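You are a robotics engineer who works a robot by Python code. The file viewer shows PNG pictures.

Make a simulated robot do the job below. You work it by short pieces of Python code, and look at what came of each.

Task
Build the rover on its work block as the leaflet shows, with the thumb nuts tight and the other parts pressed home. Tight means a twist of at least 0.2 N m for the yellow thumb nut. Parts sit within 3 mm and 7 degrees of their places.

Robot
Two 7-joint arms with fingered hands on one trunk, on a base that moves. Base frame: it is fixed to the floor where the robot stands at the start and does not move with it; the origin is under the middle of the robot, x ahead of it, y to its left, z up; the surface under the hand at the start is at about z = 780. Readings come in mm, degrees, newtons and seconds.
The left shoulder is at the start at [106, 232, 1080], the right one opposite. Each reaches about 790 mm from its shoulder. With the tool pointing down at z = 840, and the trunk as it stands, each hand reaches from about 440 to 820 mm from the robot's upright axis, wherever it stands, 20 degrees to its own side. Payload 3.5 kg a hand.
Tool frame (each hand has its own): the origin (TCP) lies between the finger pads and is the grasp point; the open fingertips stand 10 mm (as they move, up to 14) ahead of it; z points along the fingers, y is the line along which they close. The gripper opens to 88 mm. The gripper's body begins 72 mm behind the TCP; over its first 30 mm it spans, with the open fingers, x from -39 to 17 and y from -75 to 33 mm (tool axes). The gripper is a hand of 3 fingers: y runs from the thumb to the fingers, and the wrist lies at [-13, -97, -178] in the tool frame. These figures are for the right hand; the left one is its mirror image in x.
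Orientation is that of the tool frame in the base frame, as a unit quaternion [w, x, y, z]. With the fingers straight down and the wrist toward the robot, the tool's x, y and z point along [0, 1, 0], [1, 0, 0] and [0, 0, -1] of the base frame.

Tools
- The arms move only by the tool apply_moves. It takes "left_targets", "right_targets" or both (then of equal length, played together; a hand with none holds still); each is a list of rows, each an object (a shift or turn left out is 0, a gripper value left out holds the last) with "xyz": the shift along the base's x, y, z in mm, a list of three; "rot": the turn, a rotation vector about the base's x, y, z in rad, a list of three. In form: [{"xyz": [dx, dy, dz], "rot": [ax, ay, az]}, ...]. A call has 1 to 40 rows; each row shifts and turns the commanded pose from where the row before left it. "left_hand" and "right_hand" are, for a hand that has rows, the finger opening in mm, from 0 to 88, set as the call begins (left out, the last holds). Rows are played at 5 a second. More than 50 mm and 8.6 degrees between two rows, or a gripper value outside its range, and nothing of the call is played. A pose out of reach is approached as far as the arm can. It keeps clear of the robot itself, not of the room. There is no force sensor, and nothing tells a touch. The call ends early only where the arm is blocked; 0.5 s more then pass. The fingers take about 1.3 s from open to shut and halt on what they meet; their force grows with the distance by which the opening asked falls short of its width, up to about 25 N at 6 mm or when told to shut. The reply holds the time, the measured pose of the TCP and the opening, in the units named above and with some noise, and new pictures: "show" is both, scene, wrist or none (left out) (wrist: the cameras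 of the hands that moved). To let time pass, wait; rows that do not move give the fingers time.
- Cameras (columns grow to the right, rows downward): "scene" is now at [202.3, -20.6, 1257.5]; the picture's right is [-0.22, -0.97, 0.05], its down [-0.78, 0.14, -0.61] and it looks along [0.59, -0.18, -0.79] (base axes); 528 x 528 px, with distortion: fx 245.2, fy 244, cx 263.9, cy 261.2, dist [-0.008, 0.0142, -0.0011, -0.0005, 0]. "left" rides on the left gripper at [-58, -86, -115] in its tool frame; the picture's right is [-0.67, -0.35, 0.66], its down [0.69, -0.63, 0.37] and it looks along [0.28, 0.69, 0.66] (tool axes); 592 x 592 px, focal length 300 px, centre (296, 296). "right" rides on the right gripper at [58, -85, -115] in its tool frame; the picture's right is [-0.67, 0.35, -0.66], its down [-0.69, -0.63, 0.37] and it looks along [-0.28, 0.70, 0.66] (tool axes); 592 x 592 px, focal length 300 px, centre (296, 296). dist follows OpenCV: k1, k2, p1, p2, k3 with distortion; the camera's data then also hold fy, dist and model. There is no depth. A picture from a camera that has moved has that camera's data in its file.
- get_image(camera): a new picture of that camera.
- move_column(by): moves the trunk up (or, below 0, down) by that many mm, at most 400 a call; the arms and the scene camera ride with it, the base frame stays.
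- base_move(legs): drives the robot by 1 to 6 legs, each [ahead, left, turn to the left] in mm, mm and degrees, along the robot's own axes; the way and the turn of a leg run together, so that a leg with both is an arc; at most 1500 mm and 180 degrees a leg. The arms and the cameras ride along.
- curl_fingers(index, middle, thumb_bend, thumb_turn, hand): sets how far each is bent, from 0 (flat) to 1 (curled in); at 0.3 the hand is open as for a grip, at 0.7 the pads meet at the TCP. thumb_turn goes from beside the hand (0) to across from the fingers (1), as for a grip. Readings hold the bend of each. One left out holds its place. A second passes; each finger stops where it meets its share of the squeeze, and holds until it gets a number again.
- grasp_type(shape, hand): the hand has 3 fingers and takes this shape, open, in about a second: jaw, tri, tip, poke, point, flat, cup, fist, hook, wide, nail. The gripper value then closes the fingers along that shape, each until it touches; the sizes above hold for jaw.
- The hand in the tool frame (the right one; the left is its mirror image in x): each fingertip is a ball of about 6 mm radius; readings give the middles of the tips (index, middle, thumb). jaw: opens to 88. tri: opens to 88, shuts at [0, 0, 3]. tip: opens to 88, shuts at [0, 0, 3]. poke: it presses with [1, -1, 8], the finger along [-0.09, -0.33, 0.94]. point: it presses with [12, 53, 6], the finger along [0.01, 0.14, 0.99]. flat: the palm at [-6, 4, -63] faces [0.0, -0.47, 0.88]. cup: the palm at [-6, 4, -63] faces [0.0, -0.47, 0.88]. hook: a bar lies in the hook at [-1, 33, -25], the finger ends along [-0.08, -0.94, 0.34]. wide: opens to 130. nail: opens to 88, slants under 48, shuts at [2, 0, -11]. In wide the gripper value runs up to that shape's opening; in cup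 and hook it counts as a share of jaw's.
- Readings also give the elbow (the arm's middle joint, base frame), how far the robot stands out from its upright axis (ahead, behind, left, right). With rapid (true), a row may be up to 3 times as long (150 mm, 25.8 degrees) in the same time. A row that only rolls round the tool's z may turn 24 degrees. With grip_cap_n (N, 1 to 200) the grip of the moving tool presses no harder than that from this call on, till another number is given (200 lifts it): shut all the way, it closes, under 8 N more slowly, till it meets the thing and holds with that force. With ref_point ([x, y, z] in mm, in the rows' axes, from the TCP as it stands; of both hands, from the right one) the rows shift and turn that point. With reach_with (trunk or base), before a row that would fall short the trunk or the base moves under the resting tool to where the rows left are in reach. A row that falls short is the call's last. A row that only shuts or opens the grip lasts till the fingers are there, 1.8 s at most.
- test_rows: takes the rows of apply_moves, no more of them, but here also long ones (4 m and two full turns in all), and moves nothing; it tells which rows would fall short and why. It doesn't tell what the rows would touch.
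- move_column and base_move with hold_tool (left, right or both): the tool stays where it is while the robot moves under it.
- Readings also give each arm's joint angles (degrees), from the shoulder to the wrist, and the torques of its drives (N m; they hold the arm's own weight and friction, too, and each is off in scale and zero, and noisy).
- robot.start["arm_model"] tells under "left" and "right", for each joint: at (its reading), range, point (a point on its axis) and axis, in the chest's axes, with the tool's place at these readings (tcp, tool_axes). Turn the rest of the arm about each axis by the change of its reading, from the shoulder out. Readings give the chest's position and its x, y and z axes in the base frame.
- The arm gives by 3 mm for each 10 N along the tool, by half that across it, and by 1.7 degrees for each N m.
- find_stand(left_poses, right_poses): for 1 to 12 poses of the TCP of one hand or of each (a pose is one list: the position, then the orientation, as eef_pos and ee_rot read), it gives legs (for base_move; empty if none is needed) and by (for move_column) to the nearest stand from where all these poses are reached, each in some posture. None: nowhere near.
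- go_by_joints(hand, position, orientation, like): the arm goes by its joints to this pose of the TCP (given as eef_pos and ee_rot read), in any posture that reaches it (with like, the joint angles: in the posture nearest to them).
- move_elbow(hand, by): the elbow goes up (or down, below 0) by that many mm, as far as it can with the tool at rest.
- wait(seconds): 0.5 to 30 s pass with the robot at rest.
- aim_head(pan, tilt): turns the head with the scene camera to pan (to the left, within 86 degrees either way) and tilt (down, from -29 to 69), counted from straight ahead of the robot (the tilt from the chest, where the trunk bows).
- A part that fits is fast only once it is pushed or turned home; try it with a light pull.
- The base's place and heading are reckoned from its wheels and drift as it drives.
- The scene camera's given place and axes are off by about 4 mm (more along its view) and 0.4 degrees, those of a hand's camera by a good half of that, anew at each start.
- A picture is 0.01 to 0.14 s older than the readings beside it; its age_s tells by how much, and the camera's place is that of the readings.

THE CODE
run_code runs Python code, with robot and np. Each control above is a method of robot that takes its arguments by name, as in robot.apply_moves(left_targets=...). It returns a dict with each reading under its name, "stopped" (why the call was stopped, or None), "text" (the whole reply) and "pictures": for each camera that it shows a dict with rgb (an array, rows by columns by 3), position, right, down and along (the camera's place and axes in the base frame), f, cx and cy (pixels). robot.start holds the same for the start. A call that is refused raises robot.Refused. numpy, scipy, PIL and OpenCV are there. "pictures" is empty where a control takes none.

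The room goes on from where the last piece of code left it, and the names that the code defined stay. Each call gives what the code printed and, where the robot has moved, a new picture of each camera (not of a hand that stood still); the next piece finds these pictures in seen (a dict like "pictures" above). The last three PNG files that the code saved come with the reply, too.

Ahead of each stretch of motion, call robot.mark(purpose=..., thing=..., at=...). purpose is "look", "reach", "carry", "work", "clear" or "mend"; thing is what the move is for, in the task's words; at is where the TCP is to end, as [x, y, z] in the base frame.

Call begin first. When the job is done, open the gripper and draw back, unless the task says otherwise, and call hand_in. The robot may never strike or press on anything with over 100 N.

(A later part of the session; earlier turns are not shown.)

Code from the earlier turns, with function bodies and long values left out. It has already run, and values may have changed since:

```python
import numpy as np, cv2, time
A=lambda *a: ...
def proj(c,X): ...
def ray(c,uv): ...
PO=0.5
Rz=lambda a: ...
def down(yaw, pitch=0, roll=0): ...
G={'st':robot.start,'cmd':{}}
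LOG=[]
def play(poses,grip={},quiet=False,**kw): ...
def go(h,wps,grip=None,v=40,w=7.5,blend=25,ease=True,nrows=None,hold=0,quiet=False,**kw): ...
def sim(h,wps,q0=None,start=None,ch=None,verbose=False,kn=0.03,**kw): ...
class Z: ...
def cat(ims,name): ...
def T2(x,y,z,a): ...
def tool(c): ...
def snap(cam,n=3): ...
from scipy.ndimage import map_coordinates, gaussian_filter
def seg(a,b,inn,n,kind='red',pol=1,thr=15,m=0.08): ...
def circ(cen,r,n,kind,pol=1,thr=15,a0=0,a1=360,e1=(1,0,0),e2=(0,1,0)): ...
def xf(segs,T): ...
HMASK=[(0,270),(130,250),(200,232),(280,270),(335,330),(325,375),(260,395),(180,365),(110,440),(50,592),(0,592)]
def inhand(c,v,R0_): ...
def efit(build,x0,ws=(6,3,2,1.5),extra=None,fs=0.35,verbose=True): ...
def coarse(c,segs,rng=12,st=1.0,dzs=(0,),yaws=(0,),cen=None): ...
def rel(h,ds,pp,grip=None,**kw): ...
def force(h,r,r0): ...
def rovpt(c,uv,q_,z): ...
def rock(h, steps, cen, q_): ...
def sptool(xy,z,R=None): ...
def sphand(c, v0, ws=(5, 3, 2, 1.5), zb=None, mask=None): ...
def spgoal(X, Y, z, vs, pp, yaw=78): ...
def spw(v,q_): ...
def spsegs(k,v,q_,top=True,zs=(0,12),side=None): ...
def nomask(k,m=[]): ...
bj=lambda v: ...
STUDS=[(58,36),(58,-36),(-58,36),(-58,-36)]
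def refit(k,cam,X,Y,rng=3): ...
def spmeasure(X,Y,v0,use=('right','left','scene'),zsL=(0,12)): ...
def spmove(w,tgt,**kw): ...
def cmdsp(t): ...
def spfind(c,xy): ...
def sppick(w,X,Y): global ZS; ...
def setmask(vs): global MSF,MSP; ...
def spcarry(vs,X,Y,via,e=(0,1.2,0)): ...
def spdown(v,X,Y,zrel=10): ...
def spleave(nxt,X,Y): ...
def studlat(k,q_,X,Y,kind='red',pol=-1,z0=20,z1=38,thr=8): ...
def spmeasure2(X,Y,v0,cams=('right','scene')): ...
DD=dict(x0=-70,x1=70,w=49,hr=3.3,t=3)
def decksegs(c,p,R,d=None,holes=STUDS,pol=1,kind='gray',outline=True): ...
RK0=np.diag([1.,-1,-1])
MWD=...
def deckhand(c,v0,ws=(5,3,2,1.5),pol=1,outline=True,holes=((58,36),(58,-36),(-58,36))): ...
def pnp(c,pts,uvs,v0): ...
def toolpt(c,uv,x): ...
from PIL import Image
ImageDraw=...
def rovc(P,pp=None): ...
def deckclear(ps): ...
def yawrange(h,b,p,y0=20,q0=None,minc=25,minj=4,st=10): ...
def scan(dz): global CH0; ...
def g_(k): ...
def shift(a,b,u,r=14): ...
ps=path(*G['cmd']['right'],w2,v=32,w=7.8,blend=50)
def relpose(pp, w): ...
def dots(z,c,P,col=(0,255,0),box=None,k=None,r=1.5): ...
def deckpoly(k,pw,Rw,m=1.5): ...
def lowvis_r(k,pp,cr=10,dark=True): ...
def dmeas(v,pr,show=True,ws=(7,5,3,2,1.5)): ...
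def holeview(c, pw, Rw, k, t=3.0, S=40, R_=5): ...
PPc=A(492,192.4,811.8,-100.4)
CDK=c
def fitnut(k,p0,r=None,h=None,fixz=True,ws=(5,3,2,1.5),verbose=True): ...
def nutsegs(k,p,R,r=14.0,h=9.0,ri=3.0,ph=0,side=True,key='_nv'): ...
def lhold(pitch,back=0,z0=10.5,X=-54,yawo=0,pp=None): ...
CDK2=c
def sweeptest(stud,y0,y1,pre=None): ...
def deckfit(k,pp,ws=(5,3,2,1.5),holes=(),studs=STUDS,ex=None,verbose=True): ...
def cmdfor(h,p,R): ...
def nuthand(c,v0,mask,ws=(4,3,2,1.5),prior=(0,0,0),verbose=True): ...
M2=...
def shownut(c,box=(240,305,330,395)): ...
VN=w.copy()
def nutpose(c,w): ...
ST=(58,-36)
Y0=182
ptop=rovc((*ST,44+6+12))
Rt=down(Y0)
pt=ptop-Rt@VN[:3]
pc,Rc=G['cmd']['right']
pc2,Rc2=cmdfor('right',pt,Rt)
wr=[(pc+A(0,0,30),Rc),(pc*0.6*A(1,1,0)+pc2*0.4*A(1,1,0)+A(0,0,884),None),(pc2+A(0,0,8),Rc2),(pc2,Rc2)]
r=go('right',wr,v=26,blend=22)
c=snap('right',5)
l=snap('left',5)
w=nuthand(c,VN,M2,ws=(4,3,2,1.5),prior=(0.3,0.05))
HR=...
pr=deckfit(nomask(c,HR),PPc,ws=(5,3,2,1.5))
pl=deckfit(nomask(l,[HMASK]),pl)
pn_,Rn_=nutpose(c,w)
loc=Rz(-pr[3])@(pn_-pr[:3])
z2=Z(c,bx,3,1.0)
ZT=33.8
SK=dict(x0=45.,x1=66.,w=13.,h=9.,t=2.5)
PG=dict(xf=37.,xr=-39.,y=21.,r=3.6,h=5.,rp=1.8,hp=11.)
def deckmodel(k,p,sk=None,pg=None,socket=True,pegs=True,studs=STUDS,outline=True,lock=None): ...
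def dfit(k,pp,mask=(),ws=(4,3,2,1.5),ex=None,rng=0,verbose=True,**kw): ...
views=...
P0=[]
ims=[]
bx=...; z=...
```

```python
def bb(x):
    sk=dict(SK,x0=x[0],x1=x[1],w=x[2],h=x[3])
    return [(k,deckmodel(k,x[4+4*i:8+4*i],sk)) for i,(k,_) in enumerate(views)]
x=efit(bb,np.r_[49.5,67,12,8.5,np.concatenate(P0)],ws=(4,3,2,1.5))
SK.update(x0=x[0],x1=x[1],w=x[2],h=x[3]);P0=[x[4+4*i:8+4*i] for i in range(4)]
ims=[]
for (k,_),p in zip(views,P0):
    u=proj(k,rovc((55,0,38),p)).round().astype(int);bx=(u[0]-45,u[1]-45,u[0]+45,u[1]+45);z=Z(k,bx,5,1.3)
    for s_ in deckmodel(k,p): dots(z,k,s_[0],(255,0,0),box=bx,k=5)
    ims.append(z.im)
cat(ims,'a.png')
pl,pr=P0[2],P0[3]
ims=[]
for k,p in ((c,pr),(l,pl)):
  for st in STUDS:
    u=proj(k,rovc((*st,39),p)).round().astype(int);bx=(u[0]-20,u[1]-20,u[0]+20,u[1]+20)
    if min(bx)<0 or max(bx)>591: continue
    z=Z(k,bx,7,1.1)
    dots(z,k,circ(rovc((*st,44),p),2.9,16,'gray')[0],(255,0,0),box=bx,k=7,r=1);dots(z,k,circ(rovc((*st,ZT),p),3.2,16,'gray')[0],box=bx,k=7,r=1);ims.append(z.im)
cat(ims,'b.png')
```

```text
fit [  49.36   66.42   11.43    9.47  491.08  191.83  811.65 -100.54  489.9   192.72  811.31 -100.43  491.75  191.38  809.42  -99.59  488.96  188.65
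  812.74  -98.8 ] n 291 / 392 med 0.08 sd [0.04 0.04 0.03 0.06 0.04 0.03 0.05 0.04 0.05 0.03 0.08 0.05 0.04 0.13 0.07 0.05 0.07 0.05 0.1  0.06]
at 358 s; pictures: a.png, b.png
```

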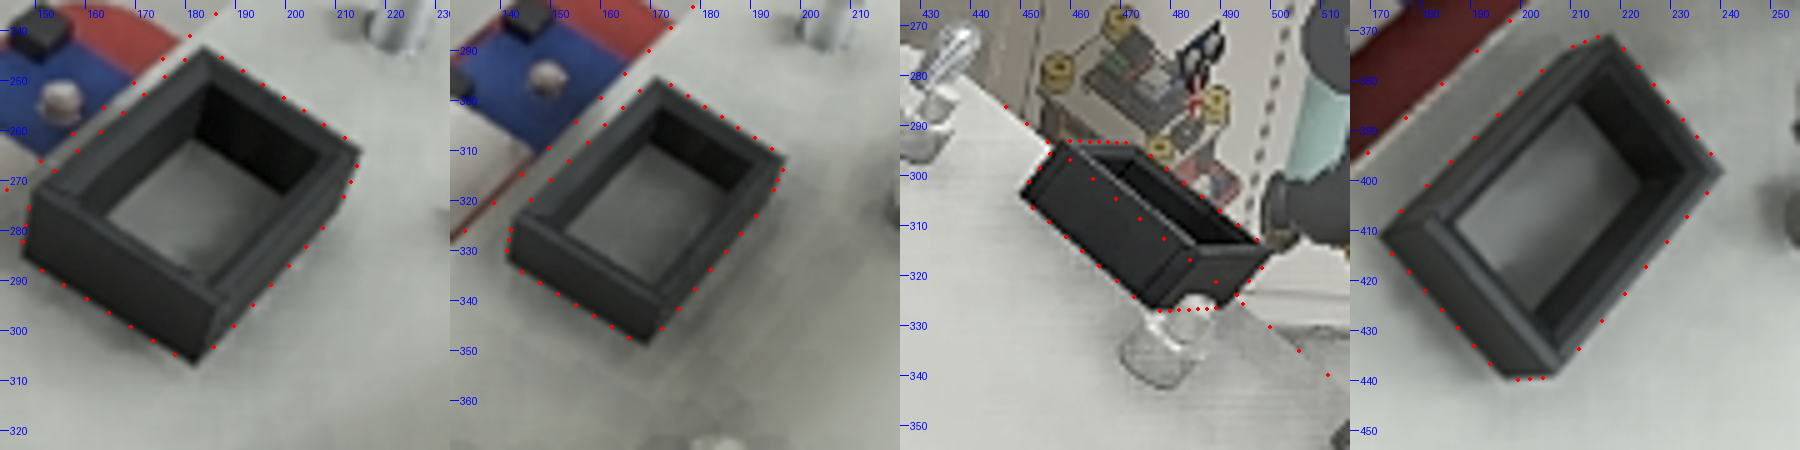

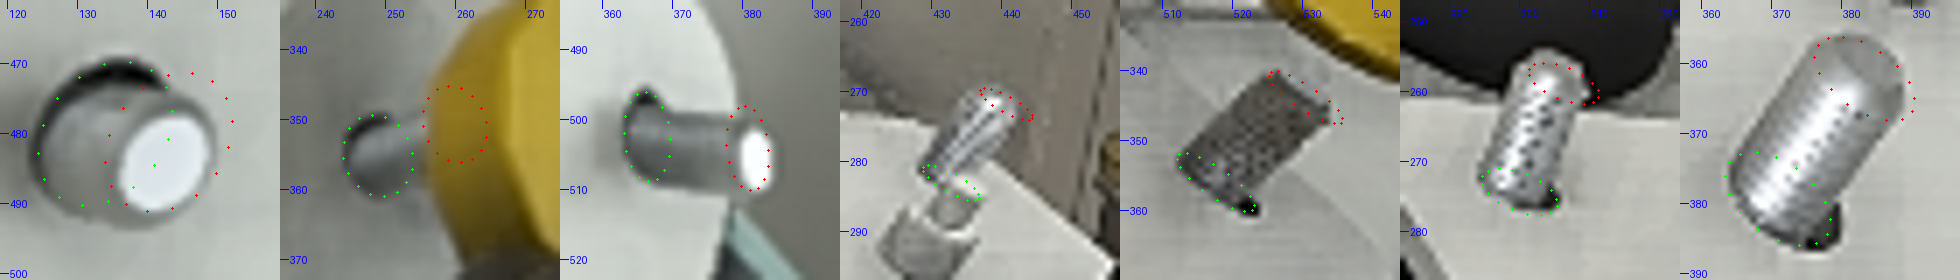

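```python
SO=A(0,0.5,0)   # stud offset in the deck's holes
def holecen(k,u0,rad=9):
    u0=A(u0);x0,y0=int(u0[0])-rad,int(u0[1])-rad
    a=k['rgb'][y0:y0+2*rad+1,x0:x0+2*rad+1].astype(float);g=a[...,0]+a[...,1]
    from scipy.ndimage import label,binary_dilation
    hi=np.percentile(g,75);lo=g[rad-4:rad+5,rad-4:rad+5].min();th=(hi+lo)/2
    lab,n=label(g<th);iy,ix=np.unravel_index(np.argmin(g[rad-4:rad+5,rad-4:rad+5]),(9,9));m=binary_dilation(lab==lab[iy+rad-4,ix+rad-4])
    wgt=np.clip((hi-g)/(hi-lo)*2-0.5,0,1)*m;Y,X=np.mgrid[:g.shape[0],:g.shape[1]]
    return A((wgt*X).sum()/wgt.sum()+x0+PO,(wgt*Y).sum()/wgt.sum()+y0+PO)
def trirov(obs):
    # obs: (picture, deck pose in that picture, pixel)
    M=np.zeros((3,3));b_=np.zeros(3);L=[]
    for k,p,u in obs:
        o=Rz(-p[3])@(k['position']-p[:3]);d=Rz(-p[3])@ray(k,u);d/=np.linalg.norm(d);Q=np.eye(3)-np.outer(d,d);M+=Q;b_+=Q@o;L.append((o,Q))
    X=np.linalg.solve(M,b_);return X,[round(float(np.linalg.norm(Q@(X-o))),2) for o,Q in L]
uc=holecen(c,(287.5,352));ul=holecen(l,(550.3,316.5));print(uc,ul)
X,res=trirov([(c,pr,uc),(l,pl,ul)]);print(X,res,'right only',Rz(-pr[3])@(pn_-pr[:3]))
bx=(490,285,590,385);z=Z(l,bx,9,1.2)
for r_,dz in ((13,0),(13,8.5),(10,11),(3.2,0)): dots(z,l,circ(rovc(X-A(0,0,dz),pl),r_,24,'gray')[0],(255,0,0),box=bx,k=9)
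z.save('a.png')
```

```text
[287.8 352.2] [554.94 310.25]
[ 54.13 -32.48  66.44] [1.03, 1.03] right only [ 51.67 -36.24  60.66]
at 358 s; pictures: a.png
```

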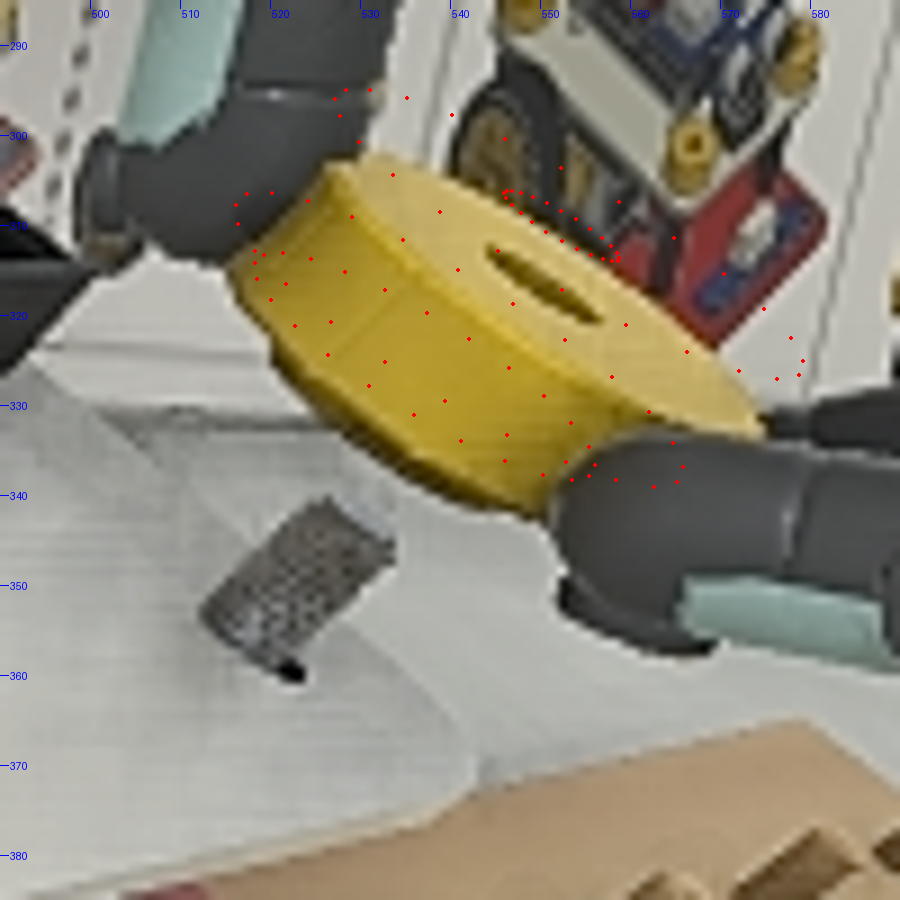

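```python
def holecen(k,u0,rad=10):
    from scipy.ndimage import label,binary_dilation,binary_fill_holes
    u0=A(u0);x0,y0=int(u0[0])-rad,int(u0[1])-rad
    a=k['rgb'][y0:y0+2*rad+1,x0:x0+2*rad+1].astype(float);g=a[...,0]+a[...,1];yel=(g/2-a[...,2])
    hi=np.percentile(g[yel>40],80);m0=g<0.72*hi
    lab,n=label(m0);Y,X=np.mgrid[:g.shape[0],:g.shape[1]];best_=None
    for i in range(1,n+1):
        m=lab==i
        if m[0].any() or m[-1].any() or m[:,0].any() or m[:,-1].any() or m.sum()<4: continue
        d=np.hypot(X[m].mean()-rad,Y[m].mean()-rad)-0.03*m.sum()
        if best_ is None or d<best_[0]: best_=(d,m)
    m=binary_dilation(best_[1]);lo=np.percentile(g[best_[1]],50)
    wgt=np.clip((hi-g)/(hi-lo)*2-0.5,0,1)*m
    return A((wgt*X).sum()/wgt.sum()+x0+PO,(wgt*Y).sum()/wgt.sum()+y0+PO)
uc=holecen(c,(287.5,352));ul=holecen(l,(550.3,316.5));print(uc,ul)
X,res=trirov([(c,pr,uc),(l,pl,ul)]);print(X,res,'right only',Rz(-pr[3])@(pn_-pr[:3]))
bx=(490,285,590,385);z=Z(l,bx,9,1.2)
for r_,dz in ((13,0),(13,8.5),(10,11),(3.2,0)): dots(z,l,circ(rovc(X-A(0,0,dz),pl),r_,24,'gray')[0],(255,0,0),box=bx,k=9)
z.save('a.png')
```

```text
[287.8 352.2] [550.3  316.83]
[ 52.8  -34.22  63.24] [0.23, 0.23] right only [ 51.67 -36.24  60.66]
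at 358 s; pictures: a.png
```

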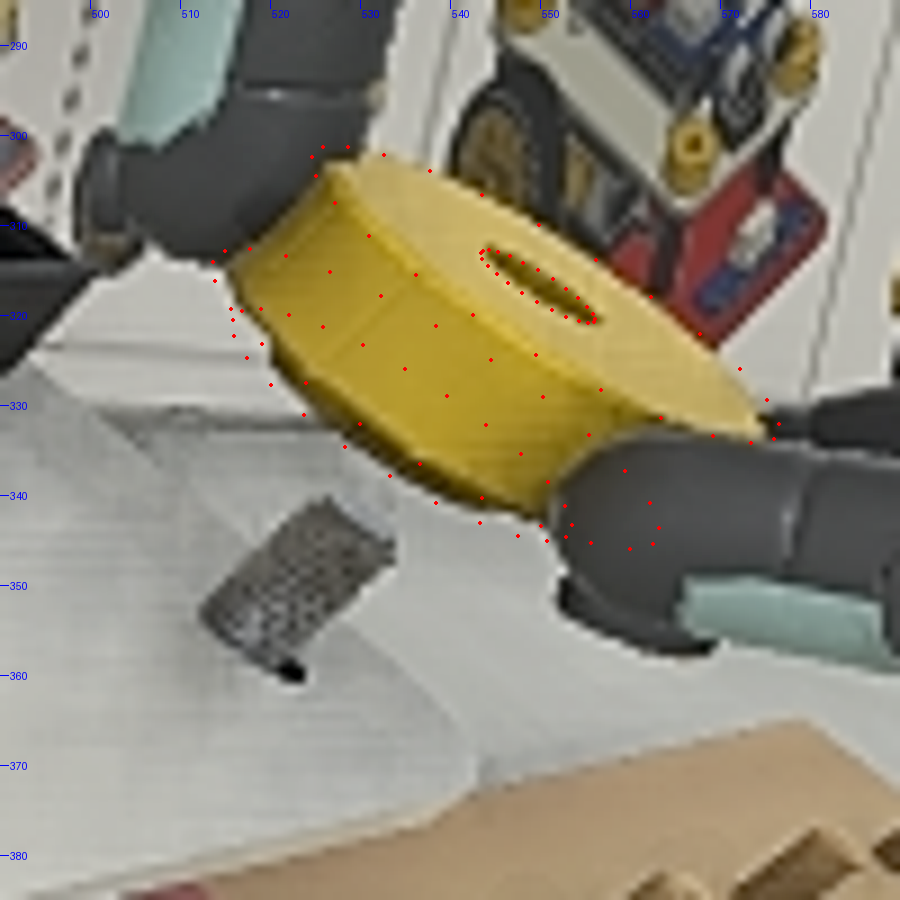

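```python
NR=A(12.72,8.27,3.12);NH=11.0
def nmeas(st,X0,show=True,uc0=None):
    global pl,pr,c,l
    c=snap('right',5);l=snap('left',5)
    pr=dfit(c,pr,HR,rng=3,verbose=False);nr=G['E'][0][2].sum();pl=dfit(l,pl,[HMASK],verbose=False,ws=(3,2,1.5))
    uc=holecen(c,proj(c,tool(c)[0]+tool(c)[1]@A(0.4,-0.3,-4)) if uc0 is None else uc0)
    # search along the right camera's ray for the hole in the left picture
    o=Rz(-pr[3])@(c['position']-pr[:3]);d=Rz(-pr[3])@ray(c,uc);Xp=o+d*(X0-o[2])/d[2]
    try:
        ul=holecen(l,proj(l,rovc(Xp,pl)),rad=13);X,res=trirov([(c,pr,uc),(l,pl,ul)])
    except Exception as e: X,res=Xp,'left failed'
    p,R=tool(c)
    print('pr',pr.round(1),nr,'pl',pl.round(1),'nut',X.round(2),res,'offset',(X-A(*st,0)-SO).round(2),'in tool',(R.T@(rovc(X,pr)-p)).round(1))
    if show:
        u=proj(l,rovc((*st,50),pl)).round().astype(int);r_=50 if st[0]>0 else 75;k_=900//(2*r_);u=np.clip(u,r_,591-r_);bx=(u[0]-r_,u[1]-r_,u[0]+r_,u[1]+r_);z=Z(l,bx,k_,1.2)
        for r_,dz in ((12.7,0),(12.7,8.3),(3.1,0)): dots(z,l,circ(rovc(X-A(0,0,dz),pl),r_,16,'gray')[0],(255,0,0),box=bx,k=k_)
        dots(z,l,circ(rovc(A(*st,44)+SO,pl),2.8,12,'gray')[0],box=bx,k=k_)
        bx=(235,300,335,400);z2=Z(c,bx,9,1.2);dots(z2,c,circ(rovc(A(*st,ZT)+SO,pr),2.8,12,'gray')[0],box=bx,k=9)
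        cat([z.im,z2.im],'a.png')
    return X
robot.mark(purpose='carry',thing='yellow thumb nut',at=[float(x) for x in rovc((58,-35.5,52),pr)])
d=A(*ST,44+NH+1.5)+SO-X
r=rel('right',[d*0.5,d*0.9,d],pr)
X=nmeas(ST,56.5)
```

```text
t=359.6 right p=[444.5 137.9 865.9] ypr=[-178.1   -0.3   -0.3] err=[-1.7 -0.1  0.7] rerr=[ 0.2  0.  -0.1] w=19.3 q=[55, 40, -52, 88, 147, -135, -60] stop=None
pr [488.9 189.7 812.8 -98.8] 64 pl [491.8 191.2 809.3 -99.6] nut [ 59.03 -35.41  57.27] [0.23, 0.23] offset [ 1.03  0.09 57.27] in tool [ 1.1 -0.3 -4.2]
at 360 s; pictures: scene, right, a.png
```

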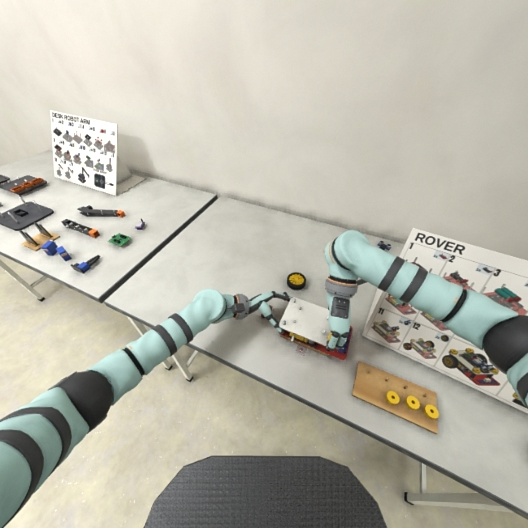

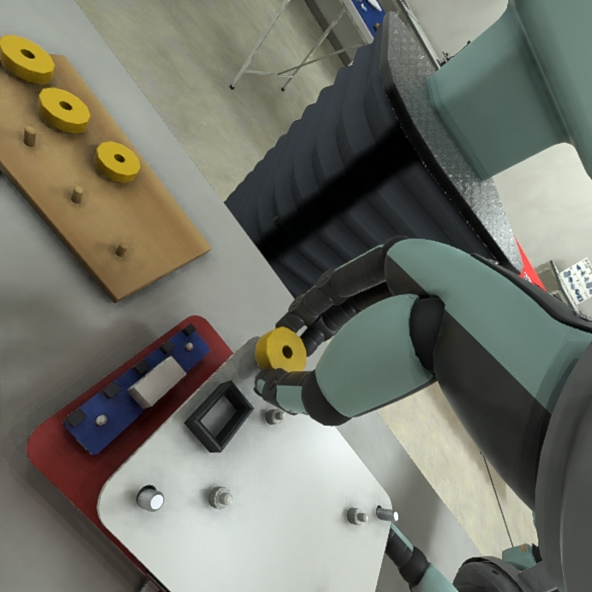

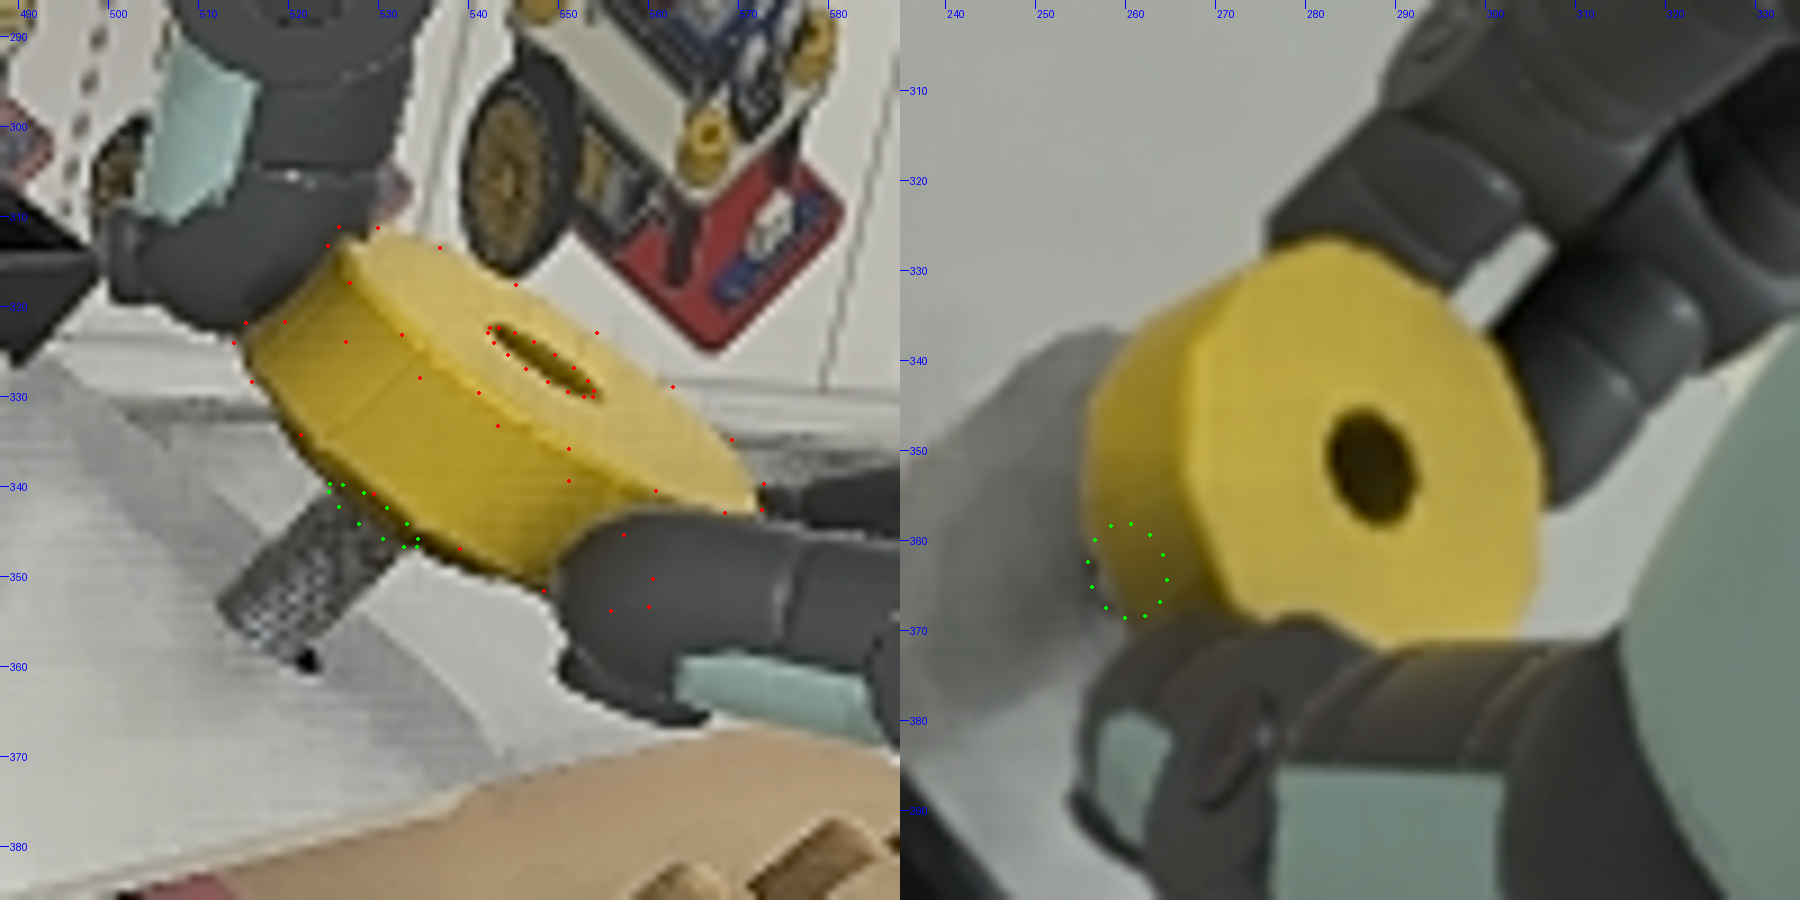

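```python
def plane(k,o,e1,e2,a,b_,S=12,gain=1.2,step=5):
    ga=np.arange(a[0],a[1],1/S)+.5/S;gb=np.arange(b_[1],b_[0],-1/S)-.5/S;X_,Y_=np.meshgrid(ga,gb);P=A(o)+X_[...,None]*A(e1)+Y_[...,None]*A(e2)
    u=proj(k,P)-PO;im=np.stack([map_coordinates(k['rgb'][...,i].astype(float),[u[...,1],u[...,0]],order=3) for i in range(3)],-1)
    I=Image.fromarray(np.clip(im*gain,0,255).astype('uint8'));d=ImageDraw.Draw(I,'RGBA')
    for t in np.arange(np.ceil(a[0]/step)*step,a[1],step): d.line(((t-a[0])*S,0,(t-a[0])*S,I.size[1]),fill=(0,0,255,70));d.text(((t-a[0])*S+2,2),str(int(t)),fill=(0,0,255))
    for t in np.arange(np.ceil(b_[0]/step)*step,b_[1],step): d.line((0,(b_[1]-t)*S,I.size[0],(b_[1]-t)*S),fill=(0,0,255,70));d.text((2,(b_[1]-t)*S+2),str(int(t)),fill=(0,0,255))
    return I
p,R=tool(c);e1=Rz(pl[3]-pr[3])@R[:,1]
plane(l,rovc(X,pl),e1,(0,0,1),(-45,32),(-26,35),S=16).save('a.png')
print(G['st']['right_fingertips'])
# pegs
for st in [(37,-21),(37,21),(-39,-21),(-39,21)]: print(st,proj(c,rovc((*st,44),pr)).round(1),proj(l,rovc((*st,44),pl)).round(1))
cat([Z(c,(200,390,400,540),4,1.0).im,Z(l,(320,260,510,370),5,1.0).im],'b.png')
```

```text
[[4.9, 14.8, 3.6], [-8.9, 13.6, 2.1], [0.8, -15.9, 2.0]]
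(37, -21) [282.2 412. ] [488.6 326.8]
(37, 21) [226.1 497.9] [436.8 282.9]
(-39, -21) [368.9 519.8] [394.7 332.1]
(-39, 21) [339.4 624.3] [347.6 277. ]
at 360 s; pictures: a.png, b.png
```

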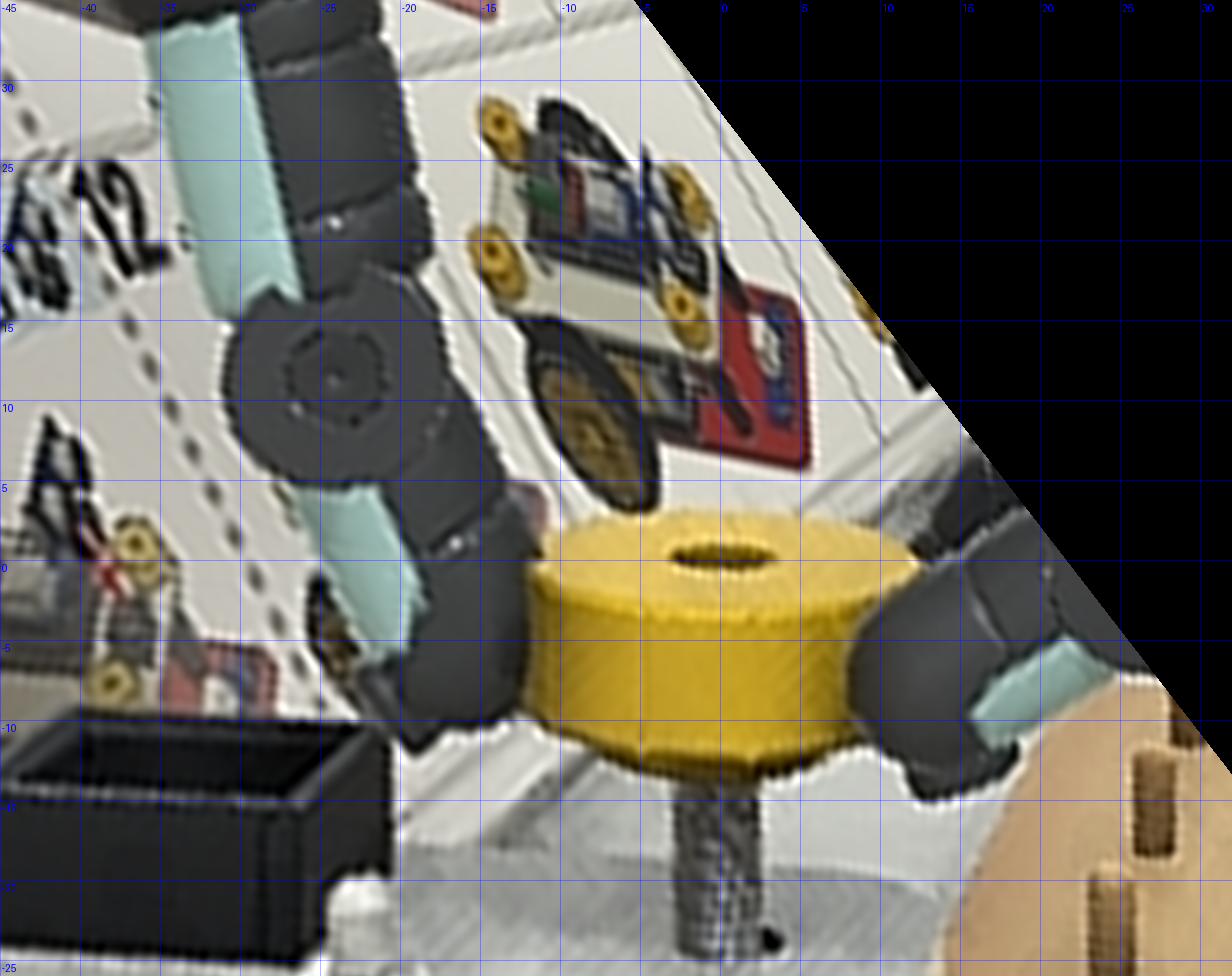

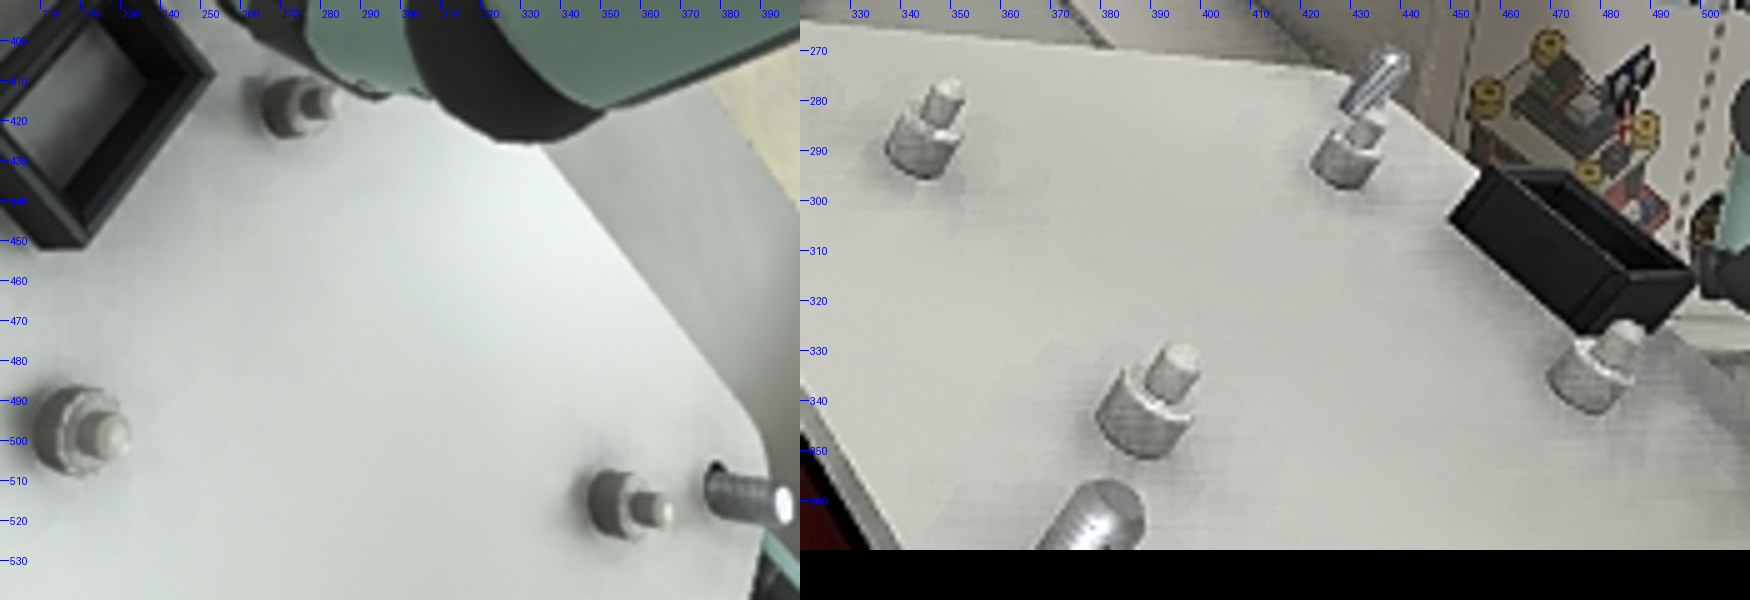

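```python
for u1,u2 in (((278.5,415.3),(485.3,326.3)),((227.3,499),(433.7,284.5)),((366,517.5),(396,331))): print(trirov([(c,pr,u1),(l,pl,u2)]))
robot.mark(purpose='work',thing='yellow thumb nut',at=[float(x) for x in rovc((58,-35.5,48),pr)])
r0=G['st']
r=rel('right',[(-0.7,0,-1),(-0.8,0,-3),(-0.8,0,-5)],pr)
print(force('right',r,r0))
X=nmeas(ST,53)
```

```text
(array([ 37.13, -19.26,  42.83]), [0.22, 0.22])
(array([35.35, 20.82, 42.52]), [0.35, 0.35])
(array([-37.07, -20.4 ,  43.72]), [0.35, 0.35])
t=360.7 right p=[443.7 138.6 861.2] ypr=[-178.    -0.2   -0.4] err=[-2.6 -0.2  1. ] rerr=[0.4 0.1 0.1] w=19.3 q=[55, 39, -52, 88, 146, -135, -60] stop=None
[-0.1 -0.2 -0.5]
pr [488.6 189.7 813.5 -98.7] 57 pl [491.6 191.6 809.4 -99.6] nut [ 58.5  -35.75  51.95] [0.27, 0.27] offset [ 0.5  -0.25 51.95] in tool [ 1.3 -0.6 -4.3]
at 361 s; pictures: scene, right, a.png
```

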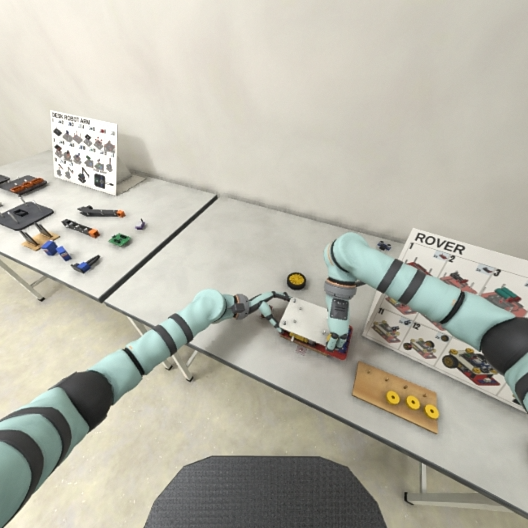

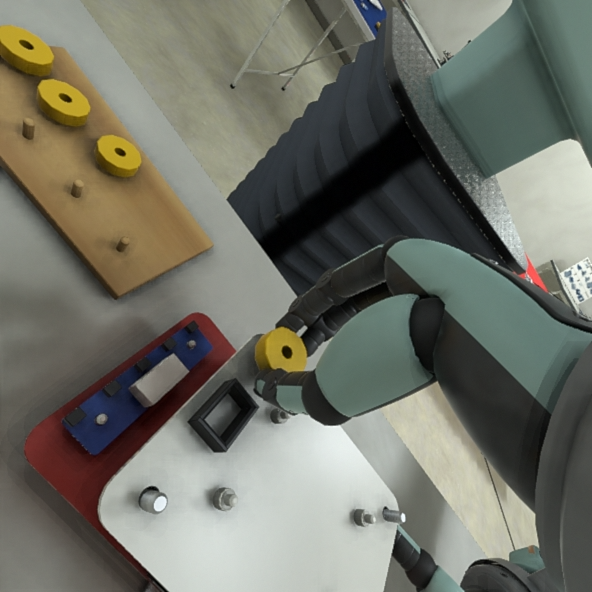

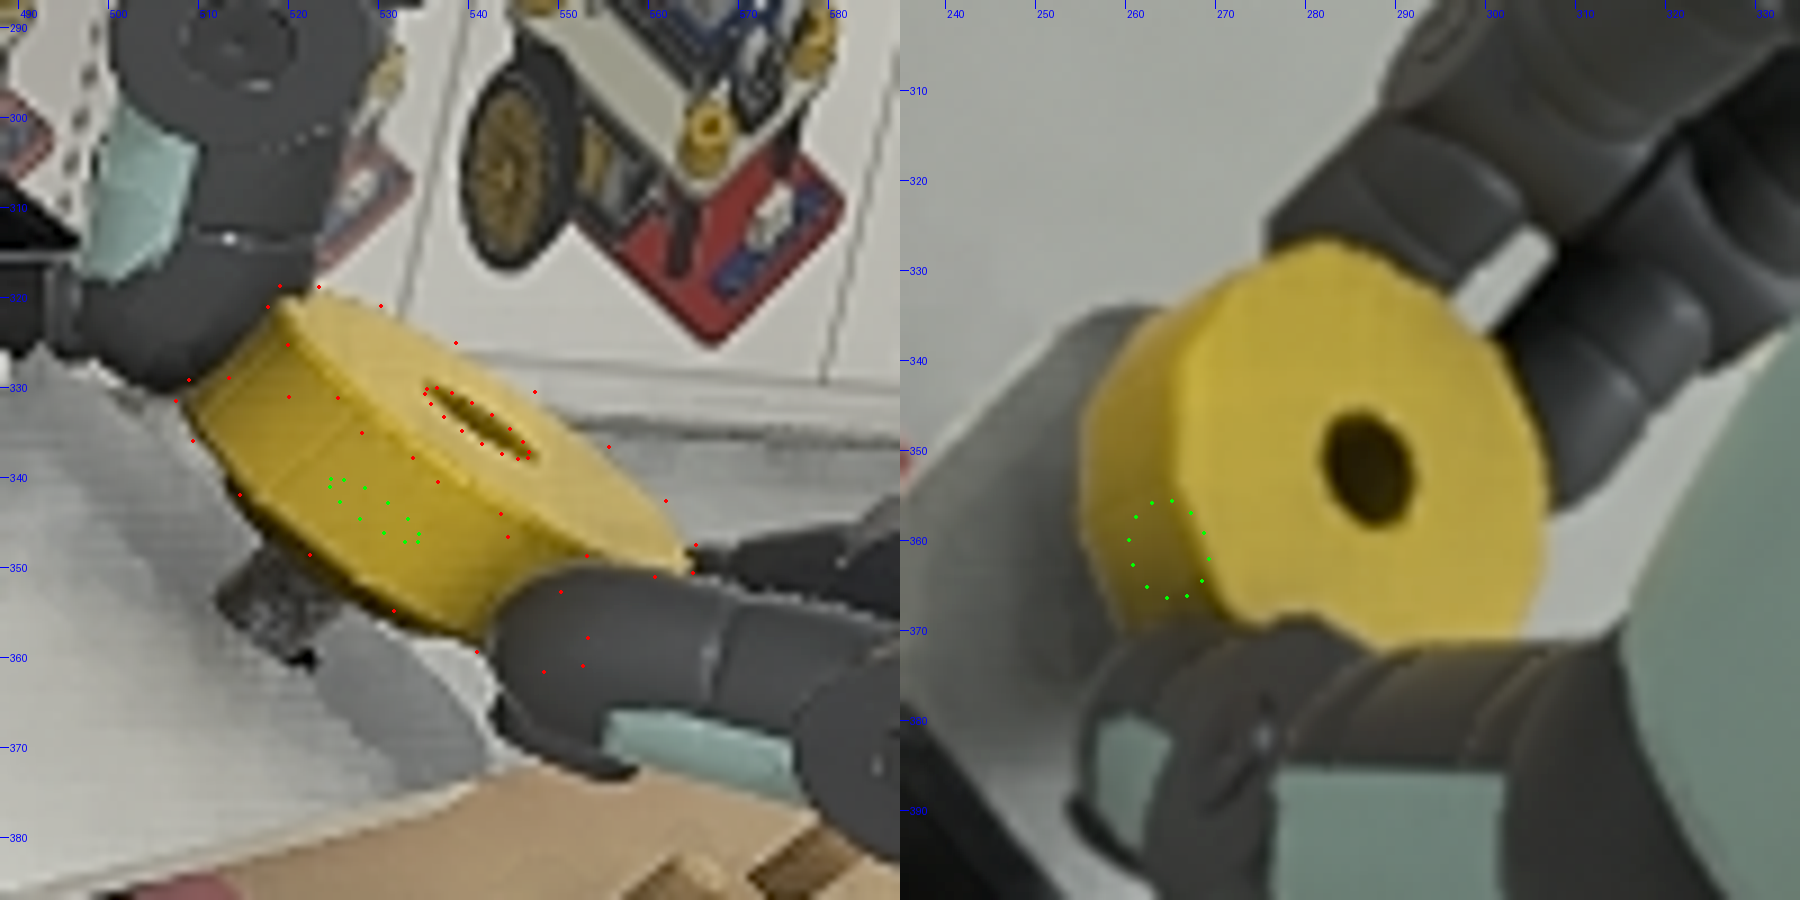

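```python
r=rel('right',[(0,0,-2),(0,0,-3.5)],pr)
print(force('right',r,r0))
X=nmeas(ST,49)
```

```text
t=361.5 right p=[444.8 137.3 857.7] ypr=[-178.1   -0.2   -0.4] err=[-1.5 -1.5  1. ] rerr=[ 0.4  0.1 -0.1] w=19.3 q=[54, 38, -50, 88, 146, -137, -59] stop=None
[-0.2  0.4 -1.2]
pr [489.8 188.1 813.  -98.7] 56 pl [491.6 191.2 809.3 -99.5] nut [ 57.48 -35.45  48.84] [0.22, 0.22] offset [-0.52  0.05 48.84] in tool [ 0.7 -1.2 -4.2]
at 361 s; pictures: scene, a.png
```

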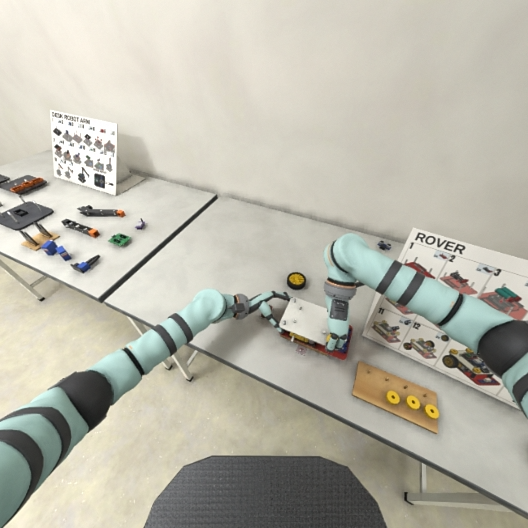

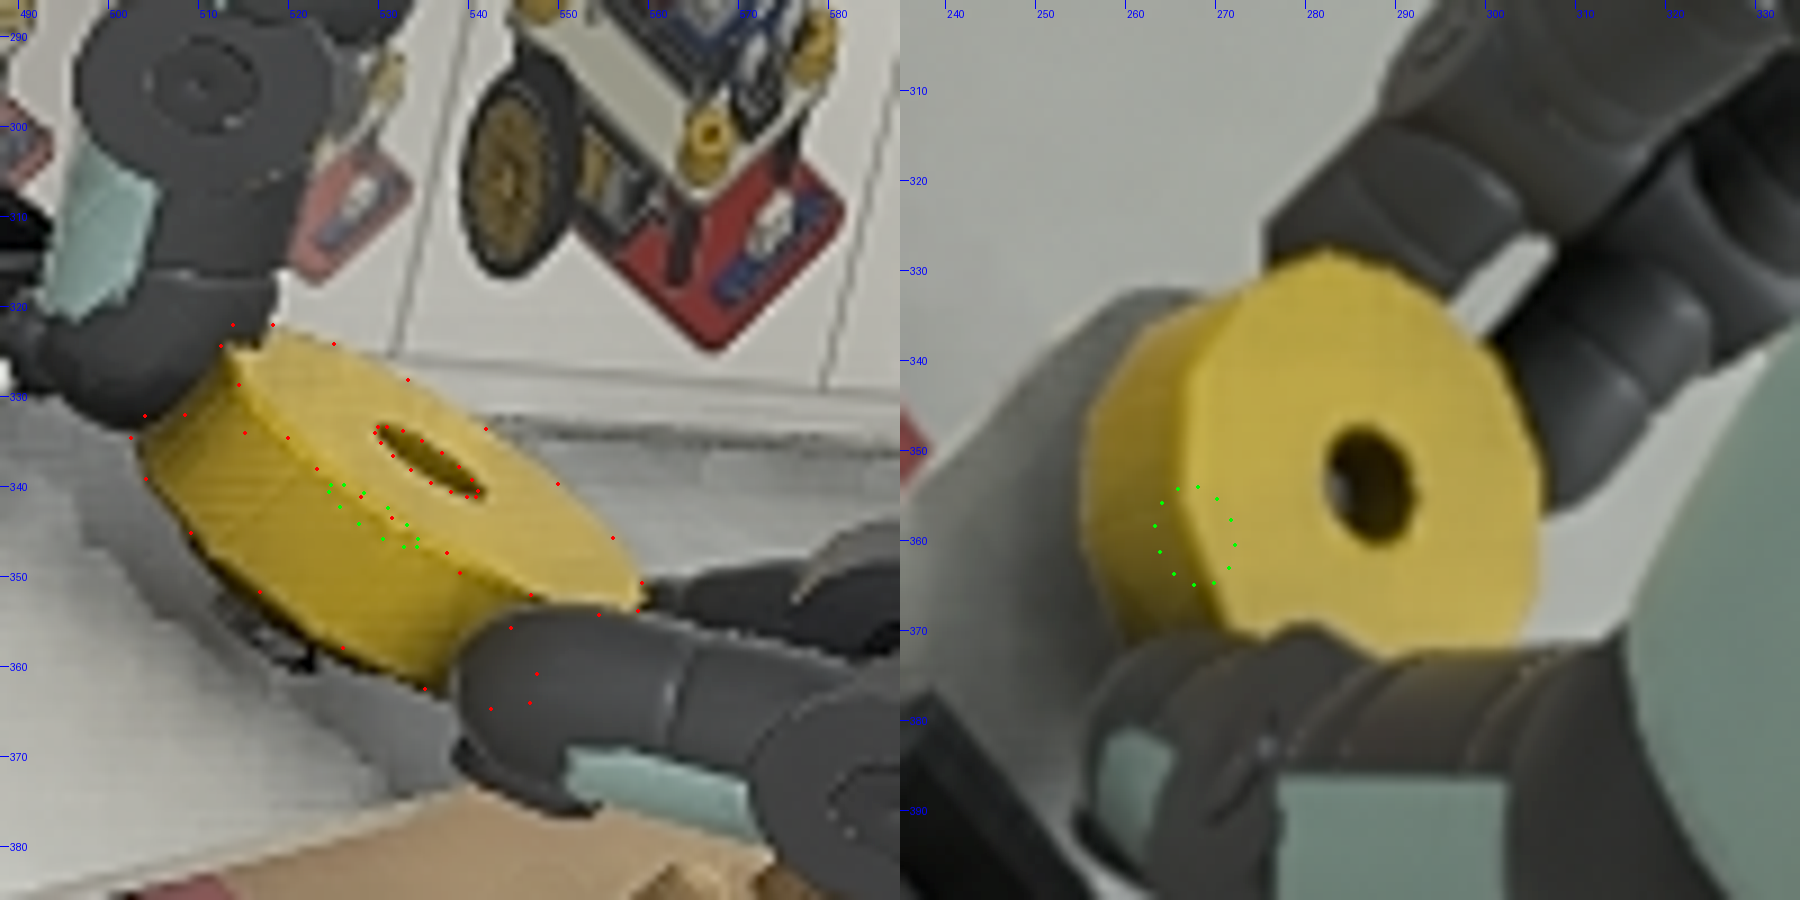

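```python
r=rel('right',[(0.3,0,-2)],pr)
print(force('right',r,r0))
X=nmeas(ST,47.5)
```

```text
t=362.1 right p=[442.9 137.9 855.8] ypr=[-178.1   -0.2   -0.3] err=[-3.3 -0.6  1.1] rerr=[ 0.3  0.1 -0. ] w=19.4 q=[54, 38, -50, 87, 146, -137, -59] stop=None
[-0.1  1.  -5. ]
pr [487.6 188.9 812.  -98.4] 55 pl [491.7 190.2 808.6 -99.1] nut [ 57.1  -35.35  48.23] [0.44, 0.44] offset [-0.9   0.15 48.23] in tool [ 0.4 -1.4 -4.4]
at 362 s; pictures: scene, a.png
```

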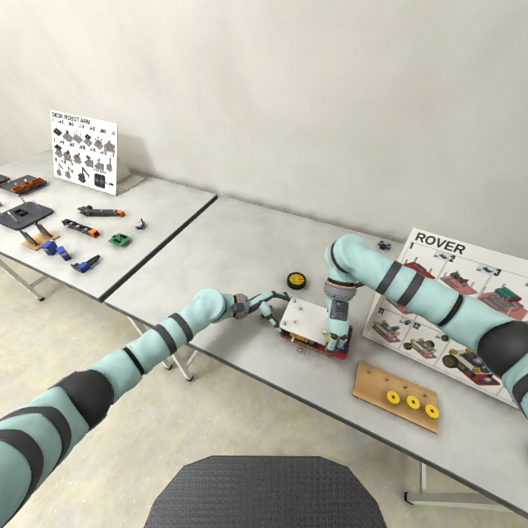

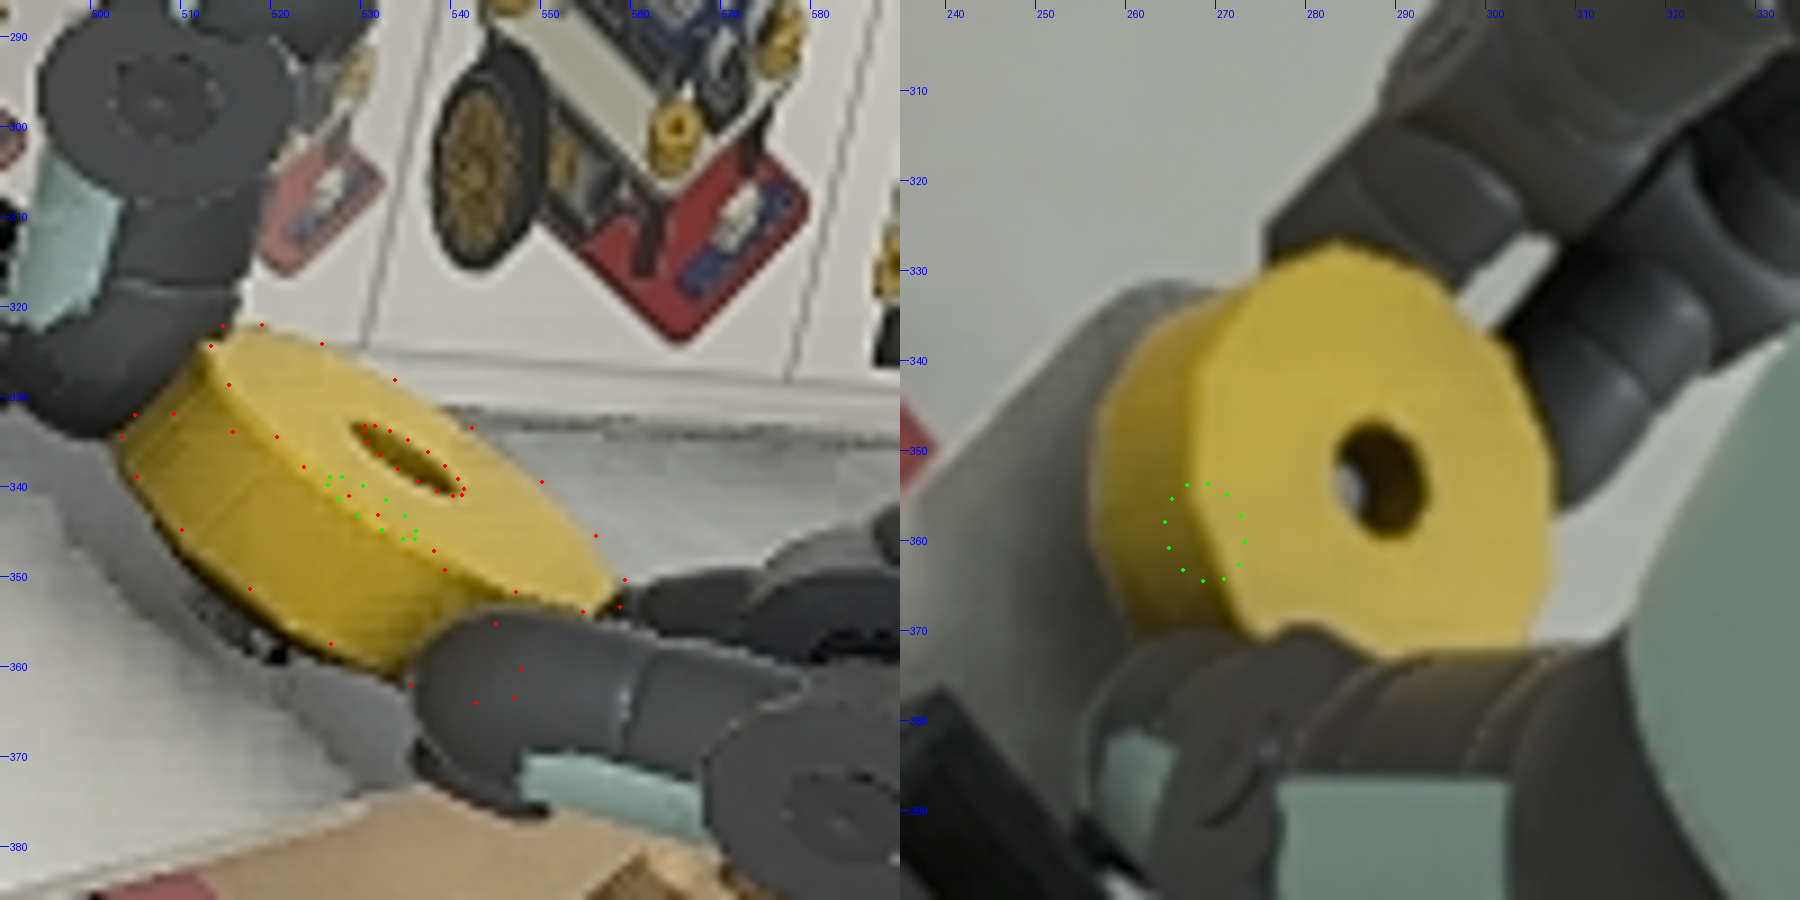

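```python
def turnposes(deg,off=(0,0,0),dz=0,step=21,shift=(0,0,0),h='right',start=None):
    pc,Rc=start or G['cmd'][h];n=int(np.ceil(abs(deg)/step-1e-9));cen=pc+Rc@A(off);out=[]
    for i in range(1,n+1):
        f=i/n;R=Rz(deg*f)@Rc;out.append((cen-R@A(off)+A(0,0,dz*f)+A(shift)*f,R))
    return out
def avgtorque(h='right',n=12):
    T=[];
    for i in range(n):
        k=robot.get_image(camera='scene');T.append(k[h+'_joint torques'])
    return np.mean(T,0),np.std(T,0)
T0=avgtorque();print(T0)
ps=turnposes(-84,(0.5,-1.2,0),dz=0.2)
try: r=play({'right':ps})
except robot.Refused as e: print('refused',e)
print(force('right',r,r0))
T1=avgtorque();print(T1)
X=nmeas(ST,47.5)
```

```text
Traceback (most recent call last):
  File "code280", line 11, in <module>
    T0=avgtorque();print(T0)
  File "code280", line 9, in avgtorque
    k=robot.get_image(camera='scene');T.append(k[h+'_joint torques'])
                                               ~^^^^^^^^^^^^^^^^^^^^
KeyError: 'right_joint torques'
at 362 s; pictures: none, as the robot has not moved
```

```python
k=robot.get_image(camera='scene'); print(k.keys())
t=robot.test_rows(right_targets=[{'xyz':[0,0,0]}]);print(t.keys())
for r_ in LOG[-8:]: print(r_['t'],r_['right_joint torques'],r_['left_joint torques'])
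```

```text
dict_keys(['stopped', 'text', 'taken', 'pictures'])
dict_keys(['stopped', 'text', 'every row is in reach', 'right fingertips at the last pose, as now bent (base frame)', 'pictures'])
354.1 [9.37, 4.37, 4.55, 3.35, 0.47, 0.11, -0.01] [11.08, 0.47, 1.6, 3.08, 0.12, 0.04, 0.19]
354.7 [8.76, 4.2, 4.26, 3.54, 0.45, 0.14, 0.01] [10.8, 0.67, 1.42, 3.08, 0.09, 0.1, 0.11]
356.0 [9.04, 4.51, 4.41, 3.24, 0.42, 0.1, -0.03] [10.57, 0.88, 1.81, 2.68, 0.11, -0.01, 0.28]
358.5 [14.02, 3.56, 4.84, 2.85, 0.36, 0.22, -0.02] [11.18, 1.96, 1.87, 2.85, 0.12, 0.13, 0.3]
359.6 [14.72, 3.62, 4.73, 2.79, 0.51, 0.2, 0.02] [10.88, 1.95, 1.91, 2.7, 0.08, 0.17, 0.24]
360.7 [13.94, 3.58, 4.91, 3.03, 0.44, 0.12, 0.01] [10.89, 2.55, 2.2, 2.65, 0.04, 0.09, 0.27]
361.5 [13.88, 3.12, 4.87, 2.64, 0.54, 0.13, -0.04] [11.31, 2.37, 1.87, 2.55, -0.02, 0.21, 0.28]
362.1 [13.02, 2.86, 3.81, 2.5, 0.17, 0.09, -0.03] [11.04, 1.8, 1.65, 2.45, 0.12, 0.16, 0.27]
at 362 s; pictures: scene
```

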